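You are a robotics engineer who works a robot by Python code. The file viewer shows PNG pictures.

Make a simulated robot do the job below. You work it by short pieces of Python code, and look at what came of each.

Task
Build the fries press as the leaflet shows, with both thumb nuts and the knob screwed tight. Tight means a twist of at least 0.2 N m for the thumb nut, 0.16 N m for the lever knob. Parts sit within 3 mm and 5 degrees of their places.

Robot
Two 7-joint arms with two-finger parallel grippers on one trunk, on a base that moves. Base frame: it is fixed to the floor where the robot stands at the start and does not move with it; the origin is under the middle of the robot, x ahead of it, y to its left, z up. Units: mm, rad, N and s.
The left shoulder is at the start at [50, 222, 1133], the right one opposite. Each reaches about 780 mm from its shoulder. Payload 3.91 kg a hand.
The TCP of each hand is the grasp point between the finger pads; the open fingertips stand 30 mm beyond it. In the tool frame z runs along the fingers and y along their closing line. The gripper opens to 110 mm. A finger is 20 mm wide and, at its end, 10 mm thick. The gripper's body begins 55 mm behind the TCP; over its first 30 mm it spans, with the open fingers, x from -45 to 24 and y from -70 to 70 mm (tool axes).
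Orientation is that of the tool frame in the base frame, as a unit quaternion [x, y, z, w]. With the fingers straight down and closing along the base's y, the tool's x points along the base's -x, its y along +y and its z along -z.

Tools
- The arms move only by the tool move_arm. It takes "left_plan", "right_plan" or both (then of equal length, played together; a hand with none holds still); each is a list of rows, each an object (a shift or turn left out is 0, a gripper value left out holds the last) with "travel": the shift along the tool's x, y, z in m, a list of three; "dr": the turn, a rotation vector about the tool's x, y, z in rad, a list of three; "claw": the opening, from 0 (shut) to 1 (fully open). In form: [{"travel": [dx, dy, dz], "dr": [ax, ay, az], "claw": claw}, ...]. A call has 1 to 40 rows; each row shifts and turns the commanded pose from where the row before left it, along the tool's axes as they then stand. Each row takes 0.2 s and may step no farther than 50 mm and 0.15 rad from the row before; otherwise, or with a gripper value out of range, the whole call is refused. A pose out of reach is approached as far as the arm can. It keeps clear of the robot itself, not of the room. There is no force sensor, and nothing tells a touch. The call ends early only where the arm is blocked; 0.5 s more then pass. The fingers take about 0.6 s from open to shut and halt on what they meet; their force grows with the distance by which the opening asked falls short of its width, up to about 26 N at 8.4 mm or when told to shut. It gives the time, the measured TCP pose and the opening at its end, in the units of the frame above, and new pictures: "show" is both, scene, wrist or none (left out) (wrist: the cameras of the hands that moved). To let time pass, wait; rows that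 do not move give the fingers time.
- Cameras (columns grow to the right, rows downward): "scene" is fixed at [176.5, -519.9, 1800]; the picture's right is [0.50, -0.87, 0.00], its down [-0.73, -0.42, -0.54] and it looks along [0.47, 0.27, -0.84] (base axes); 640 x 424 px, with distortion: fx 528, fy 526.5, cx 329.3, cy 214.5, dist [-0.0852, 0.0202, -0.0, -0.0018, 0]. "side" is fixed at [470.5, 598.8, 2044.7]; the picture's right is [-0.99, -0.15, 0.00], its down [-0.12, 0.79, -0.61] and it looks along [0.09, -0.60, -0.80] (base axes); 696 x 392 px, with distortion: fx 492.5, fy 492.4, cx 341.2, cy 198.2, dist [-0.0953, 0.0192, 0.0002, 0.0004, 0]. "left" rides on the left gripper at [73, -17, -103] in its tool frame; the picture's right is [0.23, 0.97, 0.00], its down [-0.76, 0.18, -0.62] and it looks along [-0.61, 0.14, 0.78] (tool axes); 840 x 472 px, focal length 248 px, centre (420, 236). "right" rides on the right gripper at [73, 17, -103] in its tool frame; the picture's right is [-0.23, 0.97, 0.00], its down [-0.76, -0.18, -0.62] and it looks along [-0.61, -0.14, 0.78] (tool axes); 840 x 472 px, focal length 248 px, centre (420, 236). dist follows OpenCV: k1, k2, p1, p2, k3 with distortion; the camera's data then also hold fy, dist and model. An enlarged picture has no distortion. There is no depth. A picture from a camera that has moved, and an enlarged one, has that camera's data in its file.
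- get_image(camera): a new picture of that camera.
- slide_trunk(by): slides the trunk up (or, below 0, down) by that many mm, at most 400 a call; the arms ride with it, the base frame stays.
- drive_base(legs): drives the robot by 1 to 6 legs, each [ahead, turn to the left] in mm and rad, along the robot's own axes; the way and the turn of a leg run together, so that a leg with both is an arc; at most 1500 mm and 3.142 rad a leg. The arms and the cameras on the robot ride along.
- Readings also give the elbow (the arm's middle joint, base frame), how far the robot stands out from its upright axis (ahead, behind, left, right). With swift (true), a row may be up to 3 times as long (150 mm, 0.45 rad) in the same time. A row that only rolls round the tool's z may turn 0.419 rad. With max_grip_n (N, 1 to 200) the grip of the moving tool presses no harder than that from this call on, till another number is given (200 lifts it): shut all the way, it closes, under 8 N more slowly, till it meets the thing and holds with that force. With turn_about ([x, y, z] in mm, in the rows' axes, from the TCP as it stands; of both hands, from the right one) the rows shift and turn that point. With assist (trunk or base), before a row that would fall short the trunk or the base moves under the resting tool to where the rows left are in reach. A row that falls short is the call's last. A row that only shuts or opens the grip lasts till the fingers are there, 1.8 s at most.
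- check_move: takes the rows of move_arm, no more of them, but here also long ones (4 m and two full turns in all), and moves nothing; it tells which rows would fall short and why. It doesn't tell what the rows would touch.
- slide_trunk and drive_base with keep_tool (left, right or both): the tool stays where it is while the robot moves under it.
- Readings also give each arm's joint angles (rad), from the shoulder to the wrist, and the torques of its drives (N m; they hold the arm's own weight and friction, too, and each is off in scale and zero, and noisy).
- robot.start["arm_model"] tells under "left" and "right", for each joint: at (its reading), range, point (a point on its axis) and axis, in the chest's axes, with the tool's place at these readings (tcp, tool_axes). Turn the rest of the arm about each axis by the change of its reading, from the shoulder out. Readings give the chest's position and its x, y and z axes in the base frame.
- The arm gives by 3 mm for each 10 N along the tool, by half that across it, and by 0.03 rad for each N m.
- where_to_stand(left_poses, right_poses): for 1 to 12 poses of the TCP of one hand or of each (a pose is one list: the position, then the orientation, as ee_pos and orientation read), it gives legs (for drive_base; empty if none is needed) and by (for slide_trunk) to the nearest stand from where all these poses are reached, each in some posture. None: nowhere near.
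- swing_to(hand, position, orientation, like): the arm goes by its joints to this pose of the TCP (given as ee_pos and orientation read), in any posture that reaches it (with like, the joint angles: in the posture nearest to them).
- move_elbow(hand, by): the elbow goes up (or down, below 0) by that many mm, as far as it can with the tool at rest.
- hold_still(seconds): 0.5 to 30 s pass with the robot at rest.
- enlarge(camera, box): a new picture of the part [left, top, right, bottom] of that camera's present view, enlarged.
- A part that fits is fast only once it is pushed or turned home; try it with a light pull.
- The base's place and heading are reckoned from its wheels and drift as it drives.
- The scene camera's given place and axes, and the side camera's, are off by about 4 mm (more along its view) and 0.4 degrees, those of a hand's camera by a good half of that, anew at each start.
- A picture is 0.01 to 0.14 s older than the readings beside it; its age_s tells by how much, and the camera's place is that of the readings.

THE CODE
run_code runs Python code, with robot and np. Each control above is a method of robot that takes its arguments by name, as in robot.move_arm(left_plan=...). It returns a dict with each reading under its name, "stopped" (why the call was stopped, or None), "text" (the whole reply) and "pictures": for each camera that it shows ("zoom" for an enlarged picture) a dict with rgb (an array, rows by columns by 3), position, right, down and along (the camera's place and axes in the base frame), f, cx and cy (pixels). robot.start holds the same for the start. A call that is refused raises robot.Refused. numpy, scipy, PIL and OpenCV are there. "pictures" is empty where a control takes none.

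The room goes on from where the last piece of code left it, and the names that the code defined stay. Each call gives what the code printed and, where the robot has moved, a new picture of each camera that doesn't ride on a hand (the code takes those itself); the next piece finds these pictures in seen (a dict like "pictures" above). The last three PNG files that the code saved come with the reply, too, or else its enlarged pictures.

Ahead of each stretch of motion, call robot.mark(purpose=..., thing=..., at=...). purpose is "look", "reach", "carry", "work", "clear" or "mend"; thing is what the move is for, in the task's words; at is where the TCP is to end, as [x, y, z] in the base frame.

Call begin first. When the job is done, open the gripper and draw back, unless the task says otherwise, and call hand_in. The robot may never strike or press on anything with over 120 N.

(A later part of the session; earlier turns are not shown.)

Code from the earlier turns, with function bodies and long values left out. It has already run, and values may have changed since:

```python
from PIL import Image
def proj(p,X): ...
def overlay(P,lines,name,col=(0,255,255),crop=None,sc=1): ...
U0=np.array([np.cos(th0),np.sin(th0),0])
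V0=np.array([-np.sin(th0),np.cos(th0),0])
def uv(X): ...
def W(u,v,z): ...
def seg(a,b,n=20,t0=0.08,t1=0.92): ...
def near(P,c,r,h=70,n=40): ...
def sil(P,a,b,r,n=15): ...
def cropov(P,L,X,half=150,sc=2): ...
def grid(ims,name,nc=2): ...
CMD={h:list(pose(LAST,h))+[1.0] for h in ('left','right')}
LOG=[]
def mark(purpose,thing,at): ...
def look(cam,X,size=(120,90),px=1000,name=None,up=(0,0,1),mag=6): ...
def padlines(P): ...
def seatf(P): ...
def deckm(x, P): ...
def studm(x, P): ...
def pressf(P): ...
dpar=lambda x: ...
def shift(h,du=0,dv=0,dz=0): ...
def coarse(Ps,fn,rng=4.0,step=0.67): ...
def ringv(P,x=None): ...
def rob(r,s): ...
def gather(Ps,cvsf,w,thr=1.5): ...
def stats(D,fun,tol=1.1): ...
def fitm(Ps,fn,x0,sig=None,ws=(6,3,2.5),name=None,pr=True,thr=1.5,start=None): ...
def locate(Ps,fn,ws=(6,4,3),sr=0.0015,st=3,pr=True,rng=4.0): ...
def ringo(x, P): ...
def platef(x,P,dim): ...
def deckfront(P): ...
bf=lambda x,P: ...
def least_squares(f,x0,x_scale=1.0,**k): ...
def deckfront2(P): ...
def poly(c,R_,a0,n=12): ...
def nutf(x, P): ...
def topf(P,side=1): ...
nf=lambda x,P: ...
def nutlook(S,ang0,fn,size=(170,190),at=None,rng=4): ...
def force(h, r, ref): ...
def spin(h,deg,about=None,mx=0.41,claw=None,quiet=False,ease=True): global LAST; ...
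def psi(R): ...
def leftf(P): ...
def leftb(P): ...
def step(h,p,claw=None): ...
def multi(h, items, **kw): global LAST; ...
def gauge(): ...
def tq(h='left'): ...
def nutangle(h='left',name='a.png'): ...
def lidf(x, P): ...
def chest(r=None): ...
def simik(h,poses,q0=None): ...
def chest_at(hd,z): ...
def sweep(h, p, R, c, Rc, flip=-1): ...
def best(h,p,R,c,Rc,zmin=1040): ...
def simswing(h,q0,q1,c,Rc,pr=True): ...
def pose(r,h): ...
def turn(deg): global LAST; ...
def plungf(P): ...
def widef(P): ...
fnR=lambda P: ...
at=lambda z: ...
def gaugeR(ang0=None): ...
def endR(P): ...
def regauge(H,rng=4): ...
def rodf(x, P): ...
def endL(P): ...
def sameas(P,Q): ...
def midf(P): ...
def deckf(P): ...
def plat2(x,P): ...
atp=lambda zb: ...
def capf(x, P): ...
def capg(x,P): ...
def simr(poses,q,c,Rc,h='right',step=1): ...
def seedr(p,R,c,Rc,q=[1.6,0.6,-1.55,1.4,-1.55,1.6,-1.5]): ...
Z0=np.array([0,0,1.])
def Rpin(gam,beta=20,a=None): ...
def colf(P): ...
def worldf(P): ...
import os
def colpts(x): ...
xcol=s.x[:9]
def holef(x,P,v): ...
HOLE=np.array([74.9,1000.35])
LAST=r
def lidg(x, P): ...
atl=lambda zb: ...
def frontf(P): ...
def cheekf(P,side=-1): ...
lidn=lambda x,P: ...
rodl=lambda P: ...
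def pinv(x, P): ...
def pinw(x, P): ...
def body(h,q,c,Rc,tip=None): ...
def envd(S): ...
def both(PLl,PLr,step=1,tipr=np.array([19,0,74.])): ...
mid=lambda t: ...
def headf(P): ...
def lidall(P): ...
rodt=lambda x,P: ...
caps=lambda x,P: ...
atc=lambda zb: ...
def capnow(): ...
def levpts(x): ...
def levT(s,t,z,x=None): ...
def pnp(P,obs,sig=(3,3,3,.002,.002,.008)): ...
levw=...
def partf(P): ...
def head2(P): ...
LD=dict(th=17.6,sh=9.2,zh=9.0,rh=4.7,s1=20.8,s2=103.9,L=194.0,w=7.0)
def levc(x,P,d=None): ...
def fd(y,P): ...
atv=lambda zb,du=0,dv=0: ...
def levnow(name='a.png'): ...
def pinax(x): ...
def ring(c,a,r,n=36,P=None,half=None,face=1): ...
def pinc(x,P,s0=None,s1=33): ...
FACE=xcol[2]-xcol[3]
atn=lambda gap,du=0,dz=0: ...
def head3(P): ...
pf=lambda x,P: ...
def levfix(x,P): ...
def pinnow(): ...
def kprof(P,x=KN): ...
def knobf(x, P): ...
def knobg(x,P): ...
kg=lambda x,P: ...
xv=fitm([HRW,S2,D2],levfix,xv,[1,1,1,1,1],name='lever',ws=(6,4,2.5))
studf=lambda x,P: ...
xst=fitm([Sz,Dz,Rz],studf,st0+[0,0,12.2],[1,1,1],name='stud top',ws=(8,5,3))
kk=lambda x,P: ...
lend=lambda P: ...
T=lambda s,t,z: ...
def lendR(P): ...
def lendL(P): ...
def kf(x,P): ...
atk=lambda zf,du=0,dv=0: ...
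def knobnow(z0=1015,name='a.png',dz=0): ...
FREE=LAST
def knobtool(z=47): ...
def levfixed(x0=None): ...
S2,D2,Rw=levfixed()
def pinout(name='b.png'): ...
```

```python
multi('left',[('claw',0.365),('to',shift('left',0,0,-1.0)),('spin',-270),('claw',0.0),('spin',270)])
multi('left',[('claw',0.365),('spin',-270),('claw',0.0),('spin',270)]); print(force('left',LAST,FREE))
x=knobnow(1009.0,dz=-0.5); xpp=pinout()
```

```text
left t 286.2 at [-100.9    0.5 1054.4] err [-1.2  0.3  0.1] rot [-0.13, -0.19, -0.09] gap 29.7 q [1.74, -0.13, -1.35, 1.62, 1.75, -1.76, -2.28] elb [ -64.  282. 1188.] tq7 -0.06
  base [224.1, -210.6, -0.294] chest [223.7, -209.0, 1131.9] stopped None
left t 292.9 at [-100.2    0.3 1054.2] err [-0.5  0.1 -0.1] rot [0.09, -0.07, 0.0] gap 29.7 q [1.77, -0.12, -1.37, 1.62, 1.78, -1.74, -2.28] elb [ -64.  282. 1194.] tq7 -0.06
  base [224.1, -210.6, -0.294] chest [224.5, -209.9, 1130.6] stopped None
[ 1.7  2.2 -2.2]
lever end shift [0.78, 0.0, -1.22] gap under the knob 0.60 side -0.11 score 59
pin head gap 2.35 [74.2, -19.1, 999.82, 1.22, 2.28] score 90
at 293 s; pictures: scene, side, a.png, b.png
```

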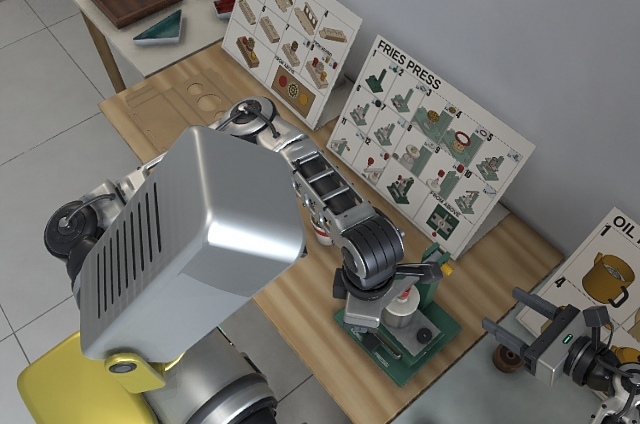

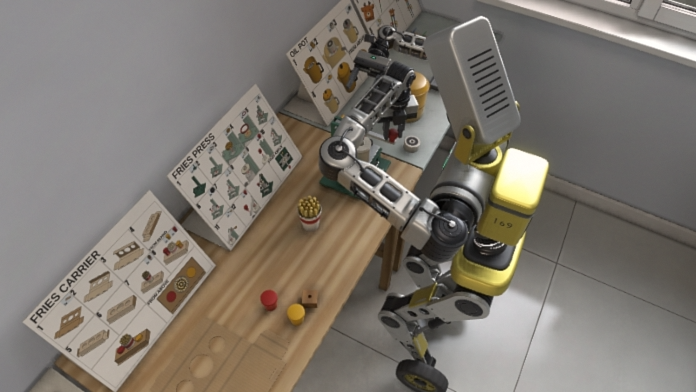

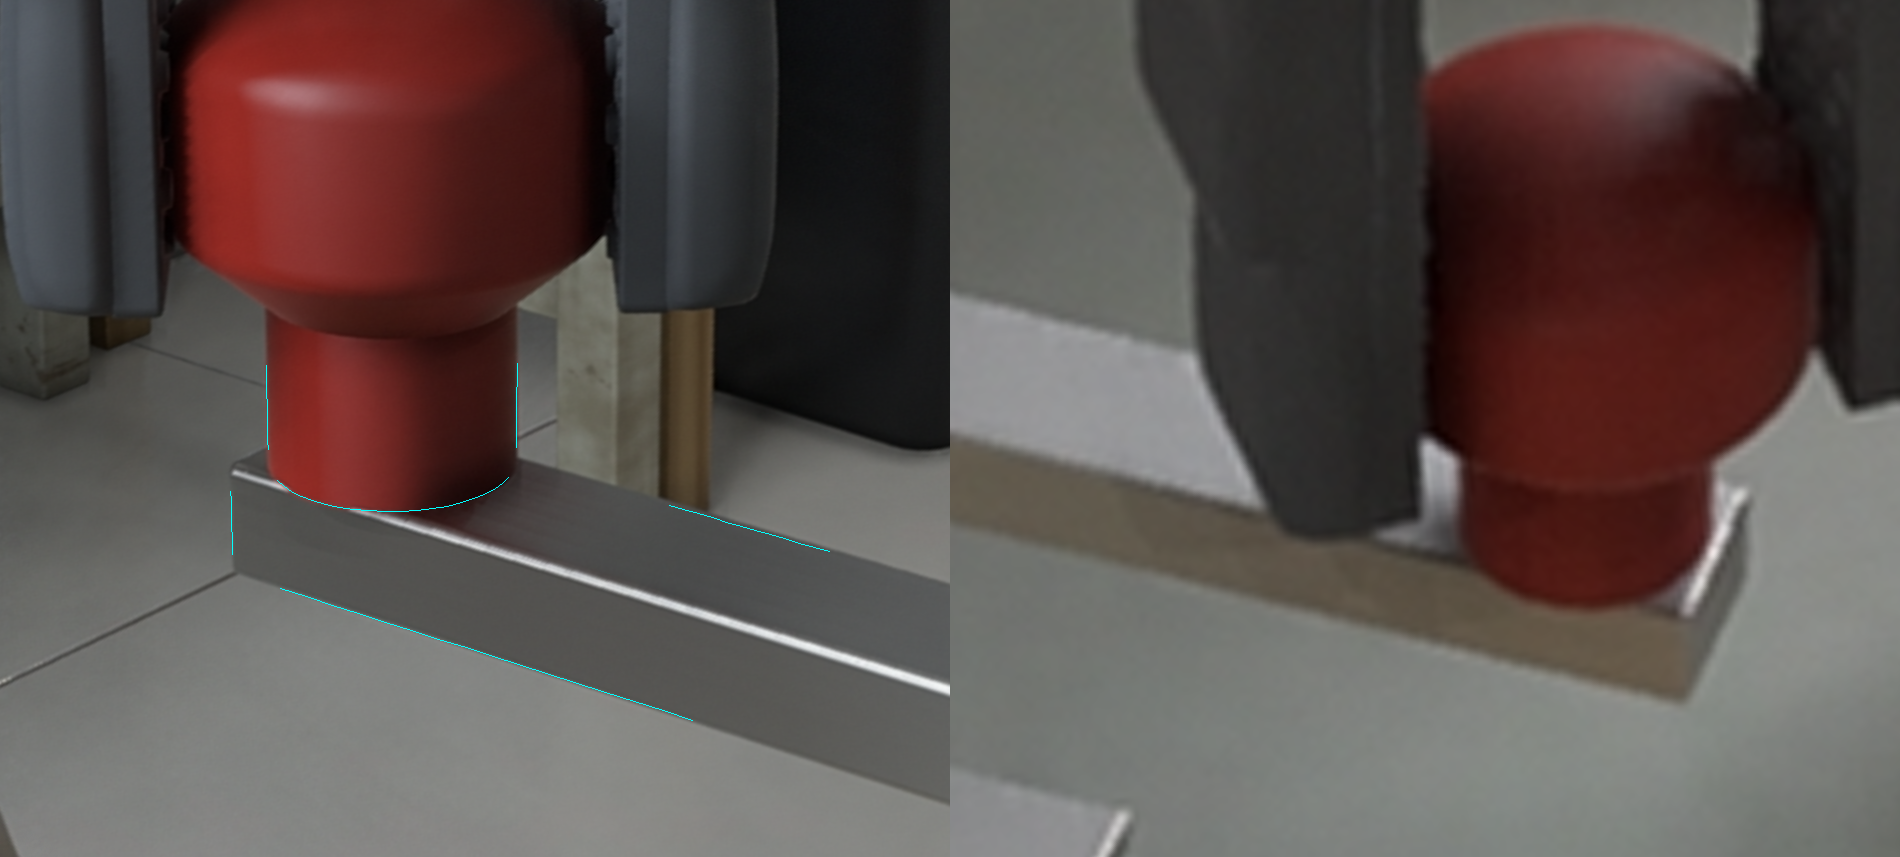

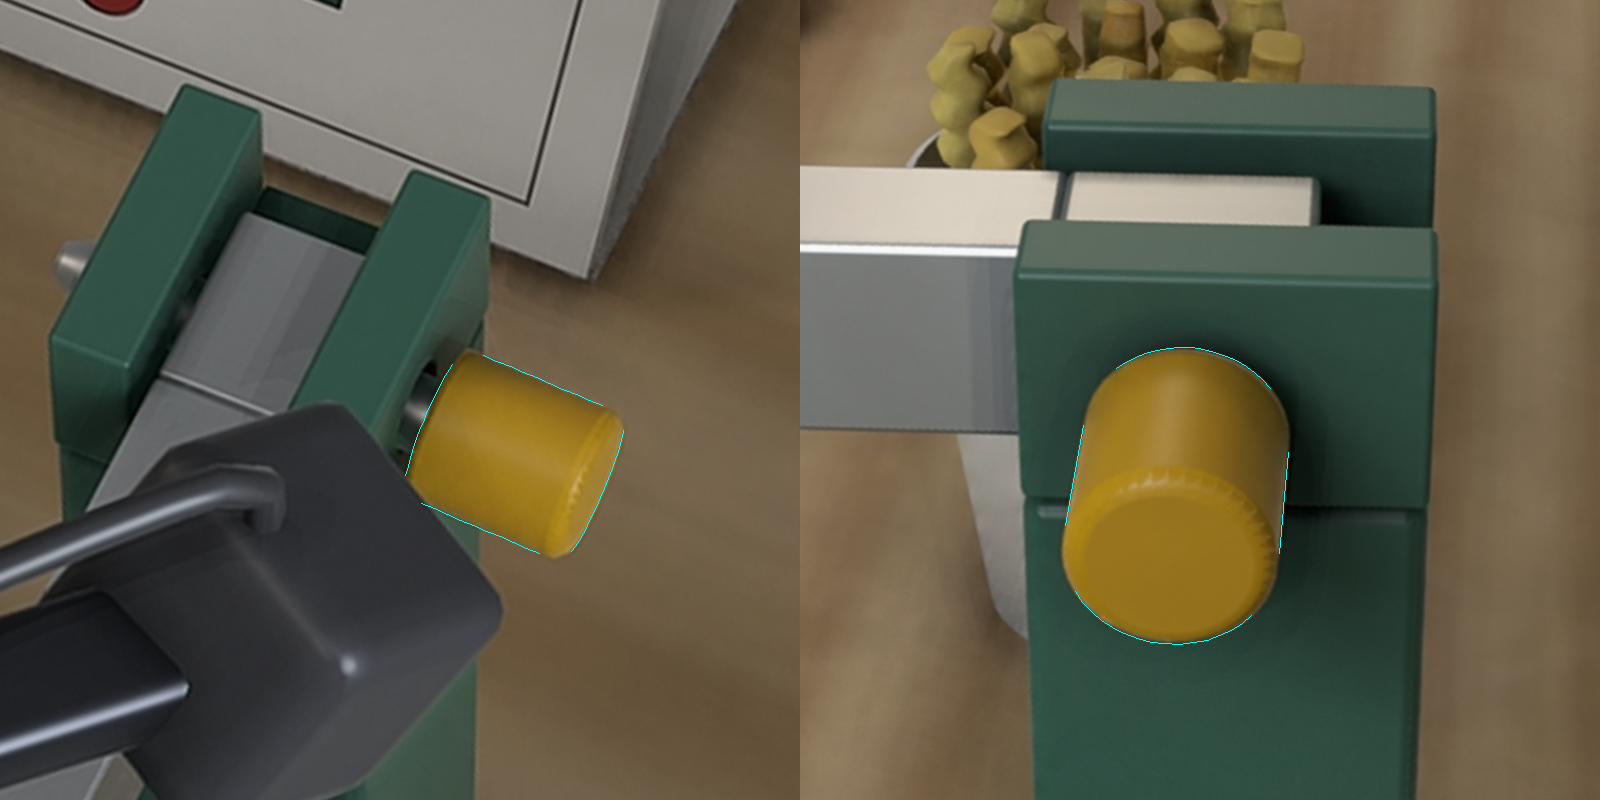

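```python
import inspect
print({h:(uv(CMD[h][0]),psi(CMD[h][1]),CMD[h][2]) for h in CMD})
print(LAST['text'])
```

```text
{'left': (array([ -99.7,    0.2, 1054.3]), np.float64(128.0), 0.0), 'right': (array([  72., -165., 1035.]), np.float64(-90.79238594004586), 0.6)}
time: 292.9
left_ee_pos: [476.3, -405.9, 1054.2]
left_orientation: [0.822, -0.569, 0.0, -0.001]
left_finger_gap: 29.7
left_joint angles: [1.772, -0.124, -1.368, 1.616, 1.782, -1.738, -2.283]
left_joint torques: [8.4, 1.14, 6.81, -0.87, -0.41, -0.02, -0.06]
left_elbow: [595.1, -147.9, 1194.4]
right_ee_pos: [590.8, -611.6, 1037.3]
right_orientation: [0.661, 0.48, 0.467, -0.339]
right_finger_gap: 66.4
right_joint angles: [1.025, 1.129, -0.892, 1.382, -0.618, 1.445, -1.388]
right_joint torques: [10.93, 4.59, 5.33, 1.66, 0.87, -0.15, -0.1]
right_elbow: [254.0, -723.2, 1066.6]
left joints allow a turn about the tool's z of: [0.698, -5.76]
trunk travel left (down, up): [-376.0, 107.0]
robot x, y, heading: [224.1, -210.6, -0.294]
stands out: [522.0, 293.0, 293.0, 549.0]
chest position: [224.5, -209.9, 1130.6]
chest axes: [[0.9574, -0.2889, 0.0002], [0.2889, 0.9574, 0.0], [-0.0002, 0.0001, 1.0]]
at 293 s; pictures: none, as the robot has not moved
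```

```python
mark('work','lever knob',shift('left',dz=-0.5))
multi('left',[('claw',0.365),('to',shift('left',dz=-0.5)),('spin',-270),('claw',0.0),('spin',90)])
print(tq())
tot=1500
for i in range(4):
    if tq()<-0.27: break
    spin('left',45,quiet=True); tot+=45; print(tot,tq(),LAST['left_finger_gap'],LAST['left_joint angles'][6])
x=knobnow(1008.5,dz=-0.5)
```

```text
left t 298.1 at [ -99.     2.1 1054.2] err [0.7 1.9 0.4] rot [0.12, -0.22, 0.57] gap 30.1 q [2.03, -0.1, -1.6, 1.62, 2.02, -1.48, 0.79] elb [ -86.  289. 1262.] tq7 -0.38
  base [224.1, -210.6, -0.294] chest [225.3, -209.2, 1134.2] stopped None
-0.38
lever end shift [2.33, 0.0, 0.05] gap under the knob 0.30 side 0.09 score 38
at 298 s; pictures: scene, side, a.png
```

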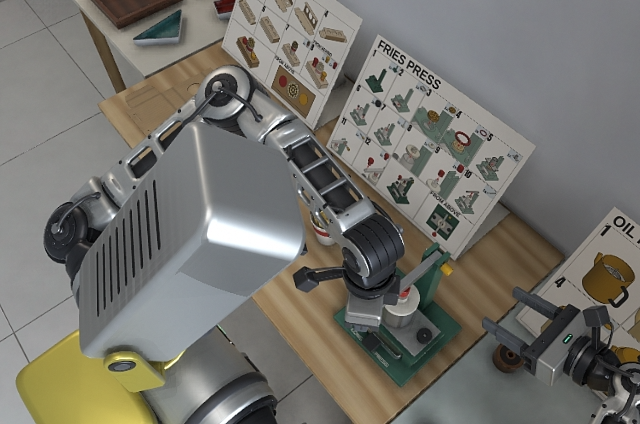

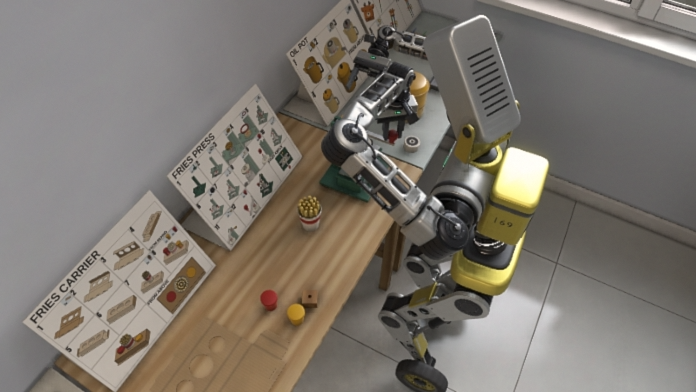

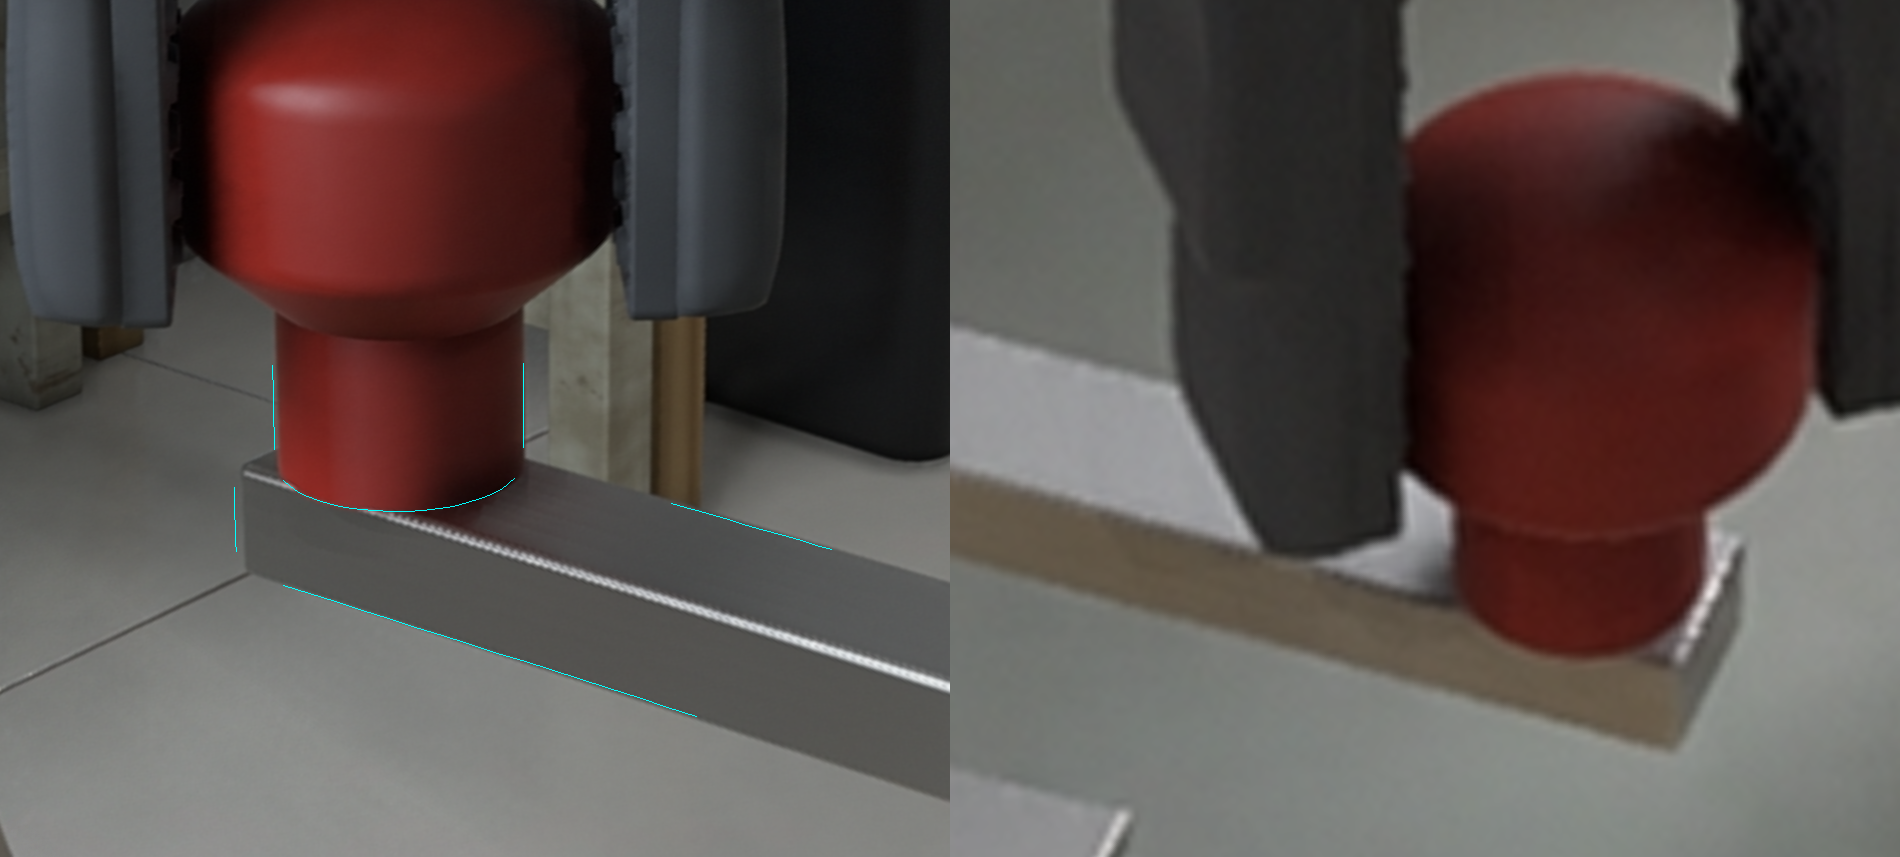

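```python
for r,c in LOG[-24:]:
    print(r['time'],'j7 %.2f'%r['left_joint angles'][6],'tq',r['left_joint torques'],'gap',r['left_finger_gap'],'claw',c['left'][2],np.round(uv(c['left'][0]),1))
Rz=look('right',W(-100,0,1010),(36,30),1000); Dz=look('side',W(-100,0,1012),(50,42),1000); Lz=look('left',W(-100,0,1020),(70,60),1000)
grid([Rz['rgb'][:830,:950],Lz['rgb'][:830,:950]],'a.png')
x=pinout()
```

```text
235.7 j7 -0.22 tq [9.5, -0.45, 6.76, 2.11, 0.07, -0.14, -0.04] gap 24.9 claw 0.22 [-37.1 187.1 832.1]
236.3 j7 -0.22 tq [9.14, -0.37, 6.67, 1.94, 0.02, -0.17, -0.07] gap 13.4 claw 0.0 [-37.1 187.1 832.1]
240.4 j7 1.31 tq [10.5, 0.53, 6.51, -0.6, 0.08, -0.04, -0.09] gap 13.4 claw 0.0 [  23.1    0.  1051. ]
241.3 j7 1.31 tq [10.52, 1.27, 6.78, -0.78, 0.11, 0.08, -0.11] gap 13.4 claw 0.0 [  24.4   -0.  1049.5]
242.5 j7 1.32 tq [10.3, 1.07, 6.77, -0.2, 0.07, 0.08, -0.06] gap 13.4 claw 0.0 [  24.4   -0.6 1042.7]
243.7 j7 1.32 tq [9.81, 0.67, 6.38, -0.53, 0.05, -0.08, -0.04] gap 13.4 claw 0.0 [  24.6   -0.6 1025.7]
244.4 j7 1.32 tq [10.3, 0.39, 6.19, -0.33, 0.07, 0.01, -0.07] gap 27.3 claw 0.25 [  24.6   -0.6 1025. ]
247.9 j7 1.38 tq [7.41, 0.65, 7.13, 0.43, 0.01, 0.06, -0.08] gap 45.5 claw 0.42 [  6.3 411.9 884. ]
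249.2 j7 1.38 tq [7.8, 0.13, 7.2, 0.98, 0.08, -0.03, -0.04] gap 45.5 claw 0.42 [  6.3 411.9 884. ]
250.8 j7 1.38 tq [7.45, 0.6, 6.54, 0.84, 0.08, -0.02, -0.03] gap 45.5 claw 0.42 [  6.3 411.9 884. ]
251.4 j7 1.38 tq [7.81, 0.29, 7.29, 1.02, 0.07, -0.01, -0.07] gap 45.5 claw 0.42 [  6.3 411.9 884. ]
252.1 j7 1.38 tq [7.61, 0.41, 7.06, 1.02, 0.08, -0.06, -0.04] gap 45.5 claw 0.42 [  6.4 413.1 881.1]
254.5 j7 1.38 tq [7.61, 0.59, 6.78, 1.58, 0.07, -0.02, -0.12] gap 42.6 claw 0.38 [  5.9 412.1 846.7]
255.3 j7 1.38 tq [7.49, 1.22, 6.97, 1.23, 0.08, -0.01, 0.03] gap 30.8 claw 0.0 [  5.9 412.1 846.7]
258.9 j7 2.75 tq [7.98, 1.73, 6.81, -1.02, 0.06, 0.1, -0.08] gap 30.8 claw 0.0 [-101.1    0.2 1075.7]
260.3 j7 2.76 tq [8.15, 1.75, 7.46, -0.93, 0.02, 0.05, -0.05] gap 30.8 claw 0.0 [-101.1    0.3 1063.5]
261.4 j7 2.76 tq [6.57, 1.84, 4.15, -0.42, -0.06, -0.15, -0.02] gap 30.8 claw 0.0 [-100.5    0.4 1055.3]
264.7 j7 -2.62 tq [7.25, 0.3, 5.97, -1.34, -0.18, 0.19, -0.13] gap 30.6 claw 0.0 [ -99.7    0.3 1055.3]
268.5 j7 2.54 tq [7.5, 3.85, 5.32, -3.3, 0.0, -0.18, -0.05] gap 40.3 claw 0.365 [-100.     0.7 1055.3]
272.2 j7 -2.28 tq [7.84, 1.27, 6.79, -0.95, -0.41, -0.03, -0.06] gap 29.8 claw 0.0 [ -99.7    0.2 1055.3]
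279.1 j7 -2.28 tq [8.52, 1.3, 7.05, -1.26, -0.28, -0.21, -0.08] gap 29.7 claw 0.0 [ -99.7    0.2 1055.3]
286.2 j7 -2.28 tq [8.18, 0.58, 6.33, -0.93, -0.39, 0.02, -0.06] gap 29.7 claw 0.0 [ -99.7    0.2 1054.3]
292.9 j7 -2.28 tq [8.4, 1.14, 6.81, -0.87, -0.41, -0.02, -0.06] gap 29.7 claw 0.0 [ -99.7    0.2 1054.3]
298.1 j7 0.79 tq [8.48, 0.73, 6.92, -1.73, 0.16, 0.83, -0.38] gap 30.1 claw 0.0 [ -99.7    0.2 1053.8]
pin head gap 2.49 [73.73, -19.24, 1000.07, 1.92, 1.84] score 92
at 298 s; pictures: a.png, b.png
```

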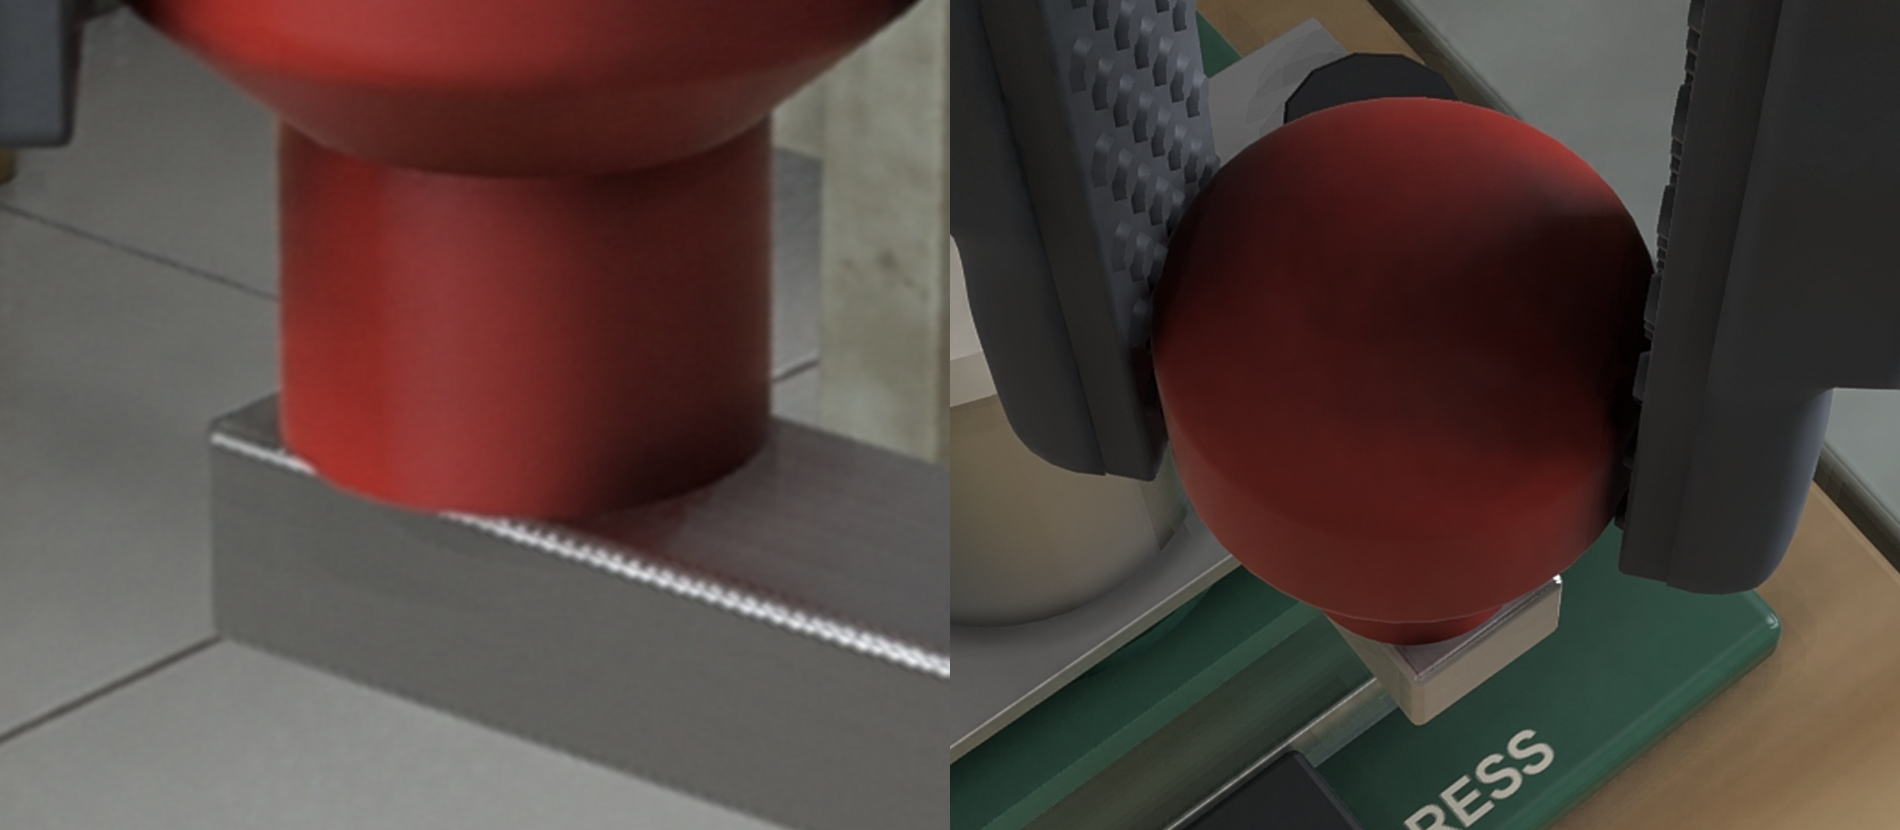

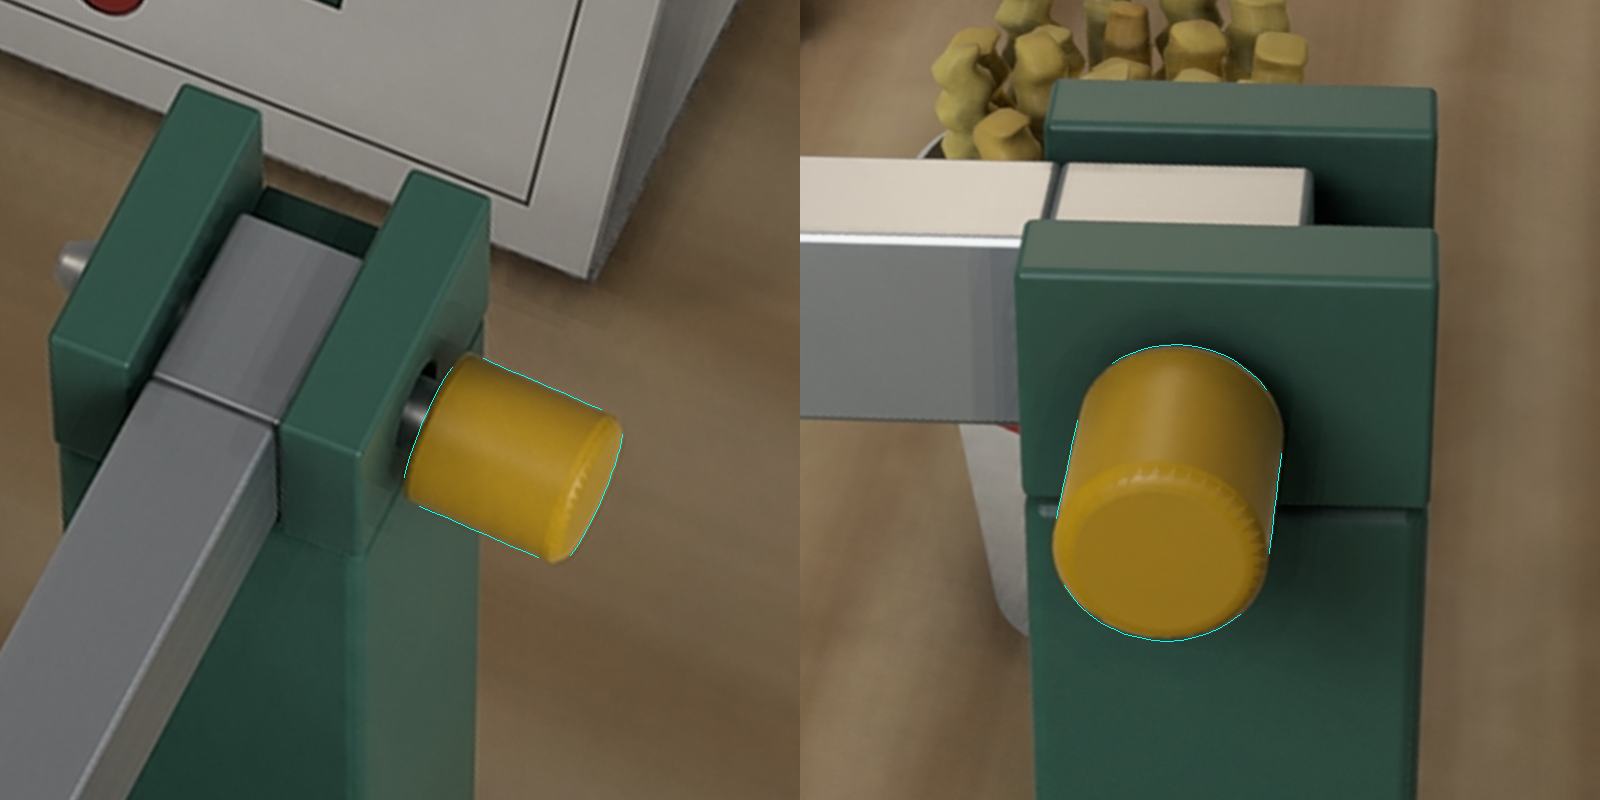

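```python
r=robot.get_image(camera='left'); print([k for k in r.keys()]); print(r.get('left_joint torques'))
L0=look('left',W(-100,0,1025),(70,60),900)
spin('left',22); print(tq(), LAST['left_joint torques'])
L1=look('left',W(-100,0,1025),(70,60),900)
grid([L0['rgb'],L1['rgb']],'a.png')
```

```text
['stopped', 'text', 'taken', 'pictures']
None
left t 298.8 at [ -99.3    1.8 1053.8] err [0.4 1.6 0. ] rot [0.16, -0.33, 0.57] gap 30.4 q [1.99, -0.1, -1.57, 1.62, 1.98, -1.52, 0.42] elb [ -81.  289. 1252.] tq7 -0.33
  base [224.1, -210.6, -0.294] chest [225.2, -209.2, 1134.2] stopped None
-0.33 [8.03, 0.69, 7.2, -1.63, 0.16, 0.46, -0.33]
at 299 s; pictures: scene, side, a.png
```

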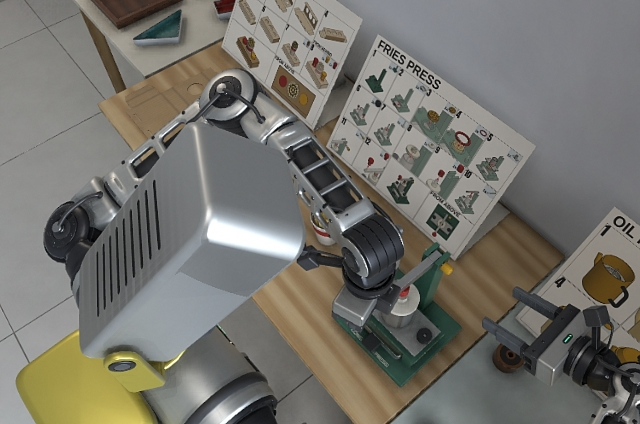

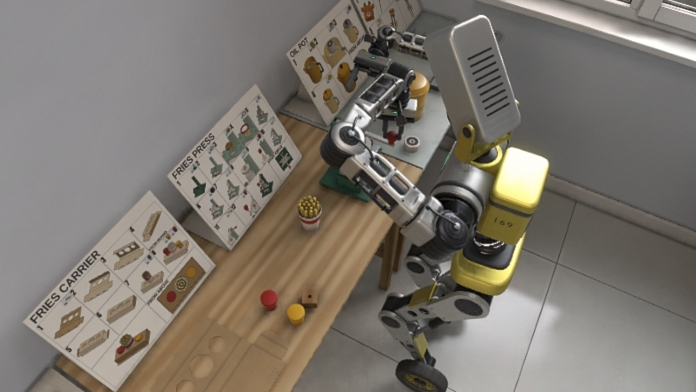

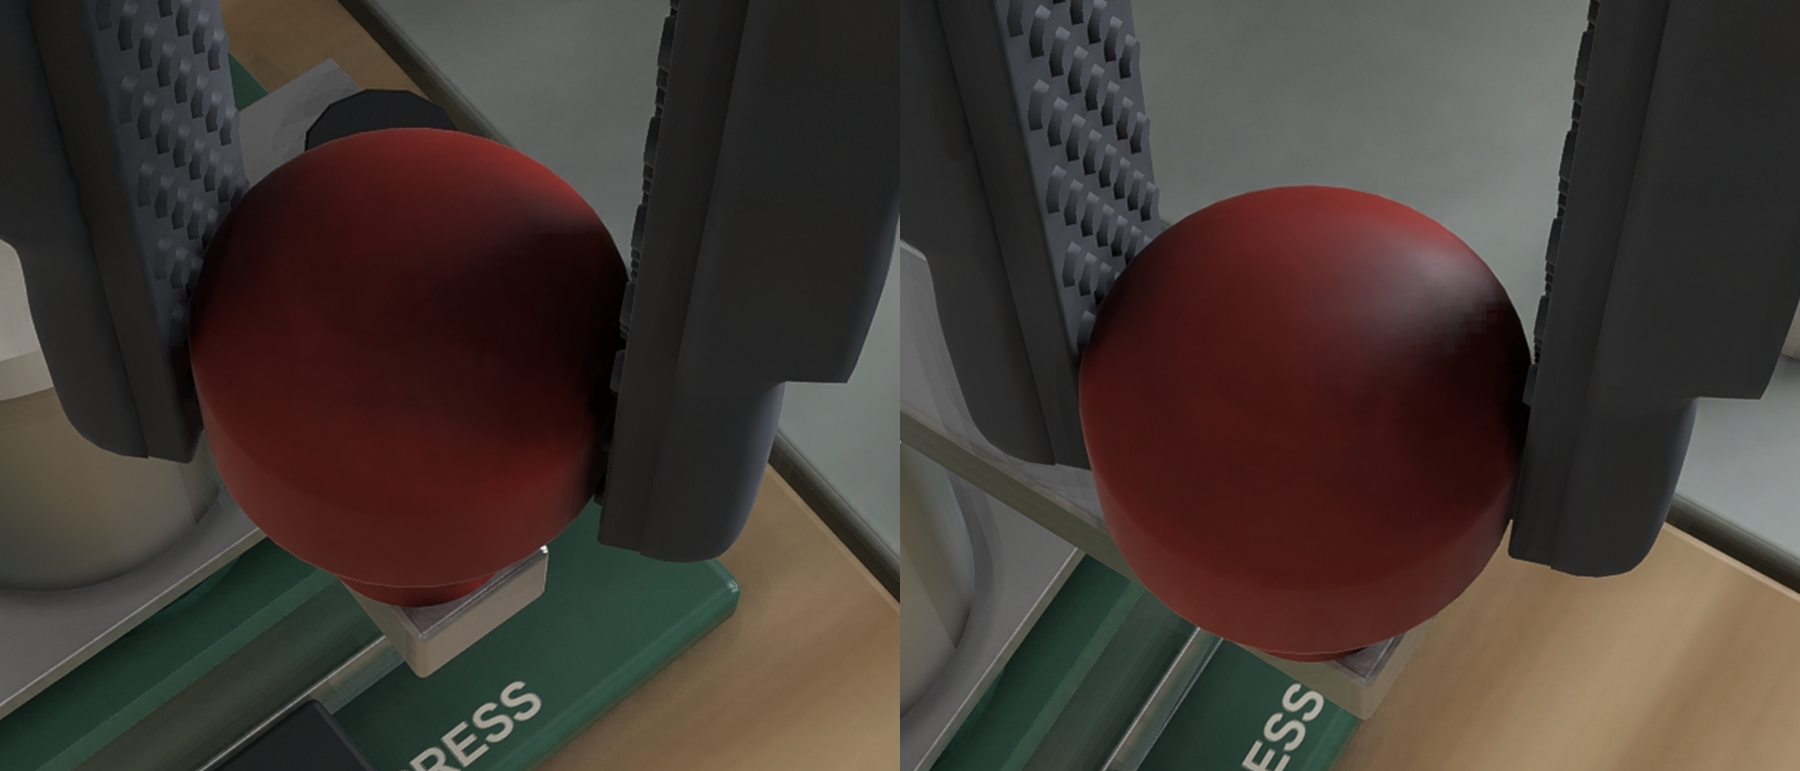

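```python
print(xv, uv(CMD['left'][0]), psi(CMD['left'][1]), [round(CMD['left'][1][:,0]@a,2) for a in (U0,V0)])
S=look('scene',W(-10,0,980),(260,220),950); D=look('side',W(-10,0,980),(260,220),950); Rw=look('right',W(-10,0,990),(260,200),1400)
grid([S['rgb'],D['rgb']],'a.png'); Image.fromarray(Rw['rgb']).save('b.png')
```

```text
[  83.7    1.  1009.5   -0.1   -0.4] [ -99.7    0.2 1053.8] -74.00000000000003 [np.float64(-0.28), np.float64(0.96)]
at 299 s; pictures: a.png, b.png
```

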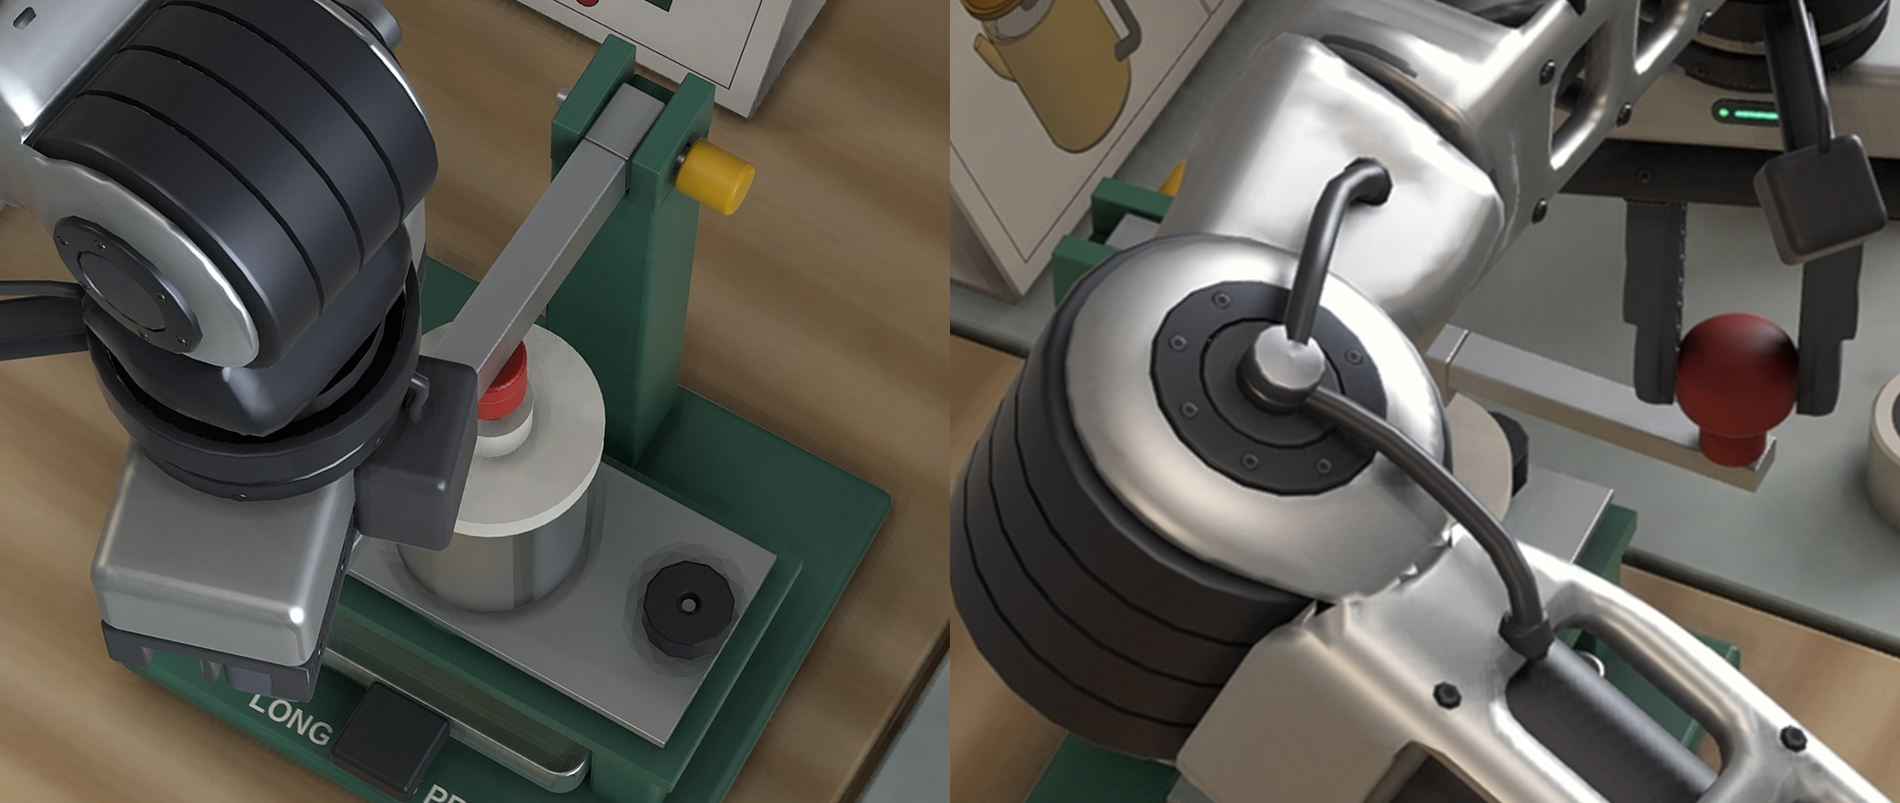

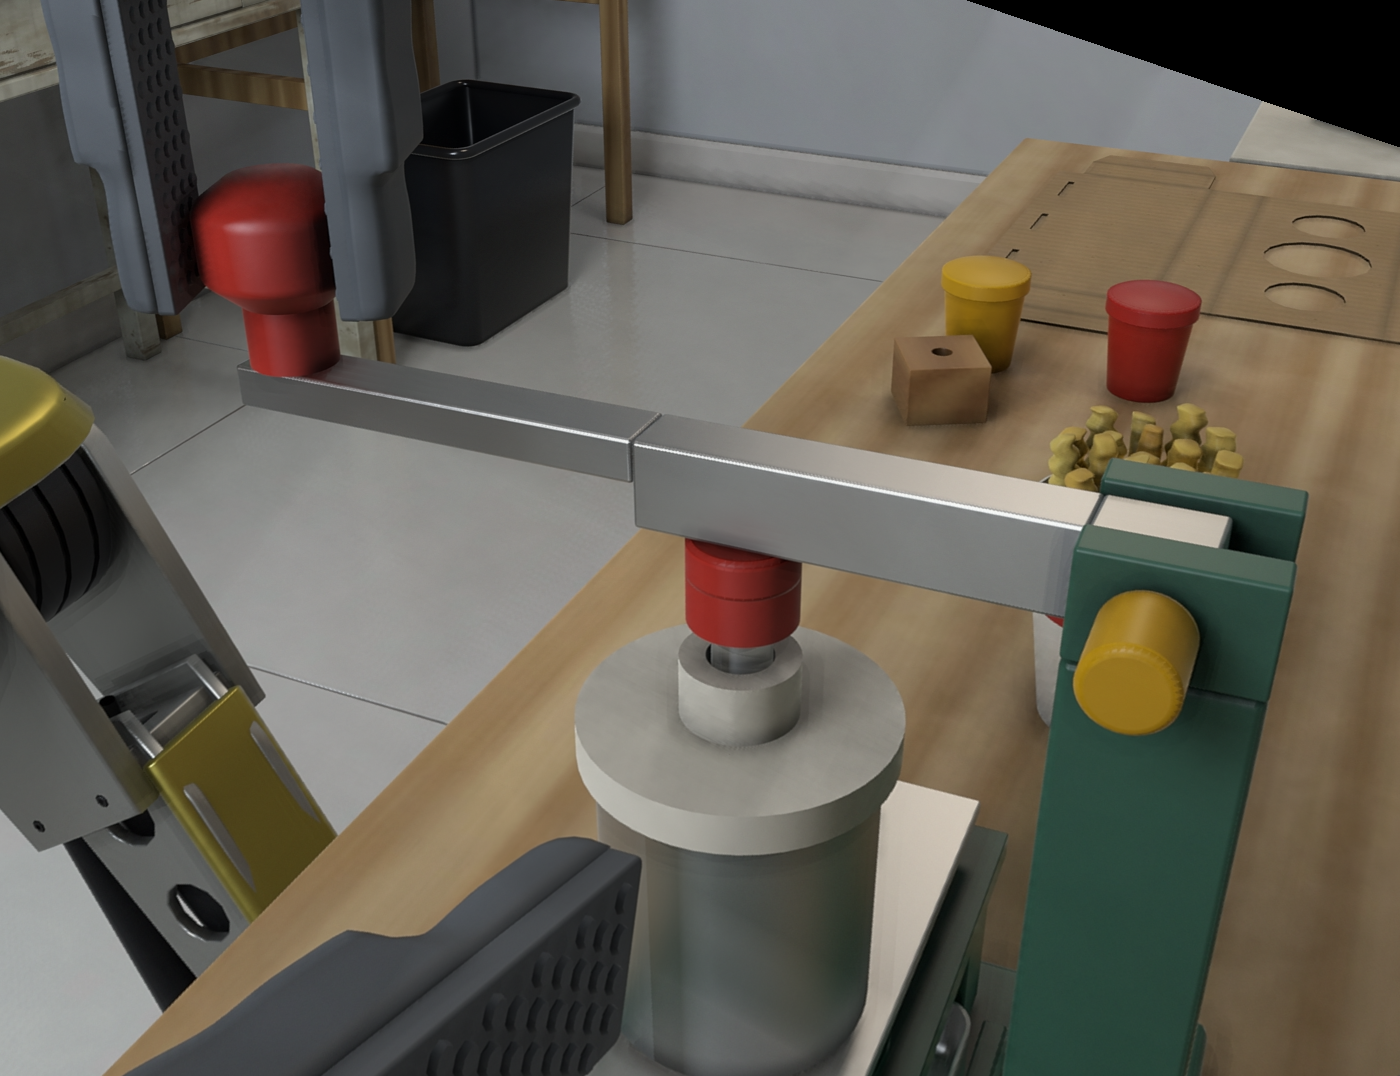

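```python
print(xcol)
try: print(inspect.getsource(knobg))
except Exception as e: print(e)
xk=knobtool(45.5); print('knob foot by left hand reading',np.round(xk,2))
Rw=look('right',W(-10,0,1000),(230,130),1600); locate(Rw,lambda P: head3(P)[1:4]+lidall(P),sr=0.002)
Dz=look('side',W(-100,0,1020),(70,60),900); S2=look('scene',W(40,0,1005),(130,130),1000)
def kn(x,P):
    f=W(*x); 
    return sil(P,f+Z0*1.5,f+Z0*6,8.93,10)+[near(P,f+Z0*0.3,8.75,70,20)]
for P in ([Rw],[Dz],[Rw,Dz]):
    xx=fitm(P,kn,[-100.3,4,1007.5],[1.0,5,1.5],ws=(14,8,4,3))
def lv(x,P):
    w=7.0; T=lambda s,t,z: levw(x,s,t,z)
    if P['cam']=='scene': return [seg(T(2,w-.15,-.15),T(85,w-.15,-.15),30),seg(T(25,-w,-17.3),T(85,-w,-17.3),30),seg(T(0,-4,0),T(0,6,0),8)]
    if P['cam']=='side': return [seg(T(150,-w+.2,0),T(160,-w+.2,0),10),seg(T(150,w-.2,-8),T(192,w-.2,-8),20),seg(T(LD['L'],-w,-7.8),T(LD['L'],w,-7.8),10)]
    return [seg(T(25,w-.3,0),T(160,w-.3,0),40),seg(T(27,-w+.2,-LD['th']),T(70,-w+.2,-LD['th']),20),seg(T(0,-1,0),T(0,6,0),8),seg(T(108,-w+.2,-8),T(190,-w+.2,-8),20),seg(T(194.0,-6.8,-1),T(194.0,-6.8,-7),8)]
xl2=fitm([Rw,S2,Dz],lv,[83.5,-1,1009.3,-1.5,-0.5],[2,2,2,2,1],ws=(12,8,4,3))
print('stud base',uv(levw(xl2,184.3,0,0)))
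overlay(Rw,lv(xl2,Rw)+kn(xx,Rw),'a.png'); overlay(S2,lv(xl2,S2)+head3(S2)[1:]+lidall(S2),'_1.png'); overlay(Dz,lv(xl2,Dz)+kn(xx,Dz),'_2.png'); grid([np.array(Image.open('_1.png')),np.array(Image.open('_2.png'))],'c.png'); os.remove('_1.png'); os.remove('_2.png')
```

```text
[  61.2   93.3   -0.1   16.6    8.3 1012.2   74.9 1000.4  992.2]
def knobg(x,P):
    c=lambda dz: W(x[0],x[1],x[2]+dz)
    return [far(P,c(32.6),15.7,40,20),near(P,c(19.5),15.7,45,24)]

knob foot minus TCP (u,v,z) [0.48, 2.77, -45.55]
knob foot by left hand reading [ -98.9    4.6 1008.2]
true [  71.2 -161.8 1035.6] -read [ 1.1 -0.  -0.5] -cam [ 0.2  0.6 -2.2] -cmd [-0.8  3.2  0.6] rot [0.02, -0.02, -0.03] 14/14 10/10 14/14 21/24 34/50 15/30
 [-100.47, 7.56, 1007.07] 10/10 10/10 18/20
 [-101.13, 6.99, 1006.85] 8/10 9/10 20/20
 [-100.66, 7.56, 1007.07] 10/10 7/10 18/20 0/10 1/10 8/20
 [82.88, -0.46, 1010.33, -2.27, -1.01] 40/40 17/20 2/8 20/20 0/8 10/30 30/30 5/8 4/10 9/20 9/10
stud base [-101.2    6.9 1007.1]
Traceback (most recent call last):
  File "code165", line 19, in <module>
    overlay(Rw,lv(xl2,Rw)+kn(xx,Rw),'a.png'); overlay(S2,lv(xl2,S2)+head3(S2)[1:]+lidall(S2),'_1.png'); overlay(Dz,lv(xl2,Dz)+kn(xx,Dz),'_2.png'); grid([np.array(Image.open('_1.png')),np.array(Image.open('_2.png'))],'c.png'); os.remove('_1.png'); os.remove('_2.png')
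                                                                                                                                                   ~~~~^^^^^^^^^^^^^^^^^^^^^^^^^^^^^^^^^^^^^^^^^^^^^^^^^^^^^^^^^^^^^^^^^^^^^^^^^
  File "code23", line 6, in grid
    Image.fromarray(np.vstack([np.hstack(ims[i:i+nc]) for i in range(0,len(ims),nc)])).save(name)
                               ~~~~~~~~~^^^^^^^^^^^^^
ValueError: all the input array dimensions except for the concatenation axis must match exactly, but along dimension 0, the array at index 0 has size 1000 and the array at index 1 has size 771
at 299 s; pictures: a.png, _1.png, _2.png
```

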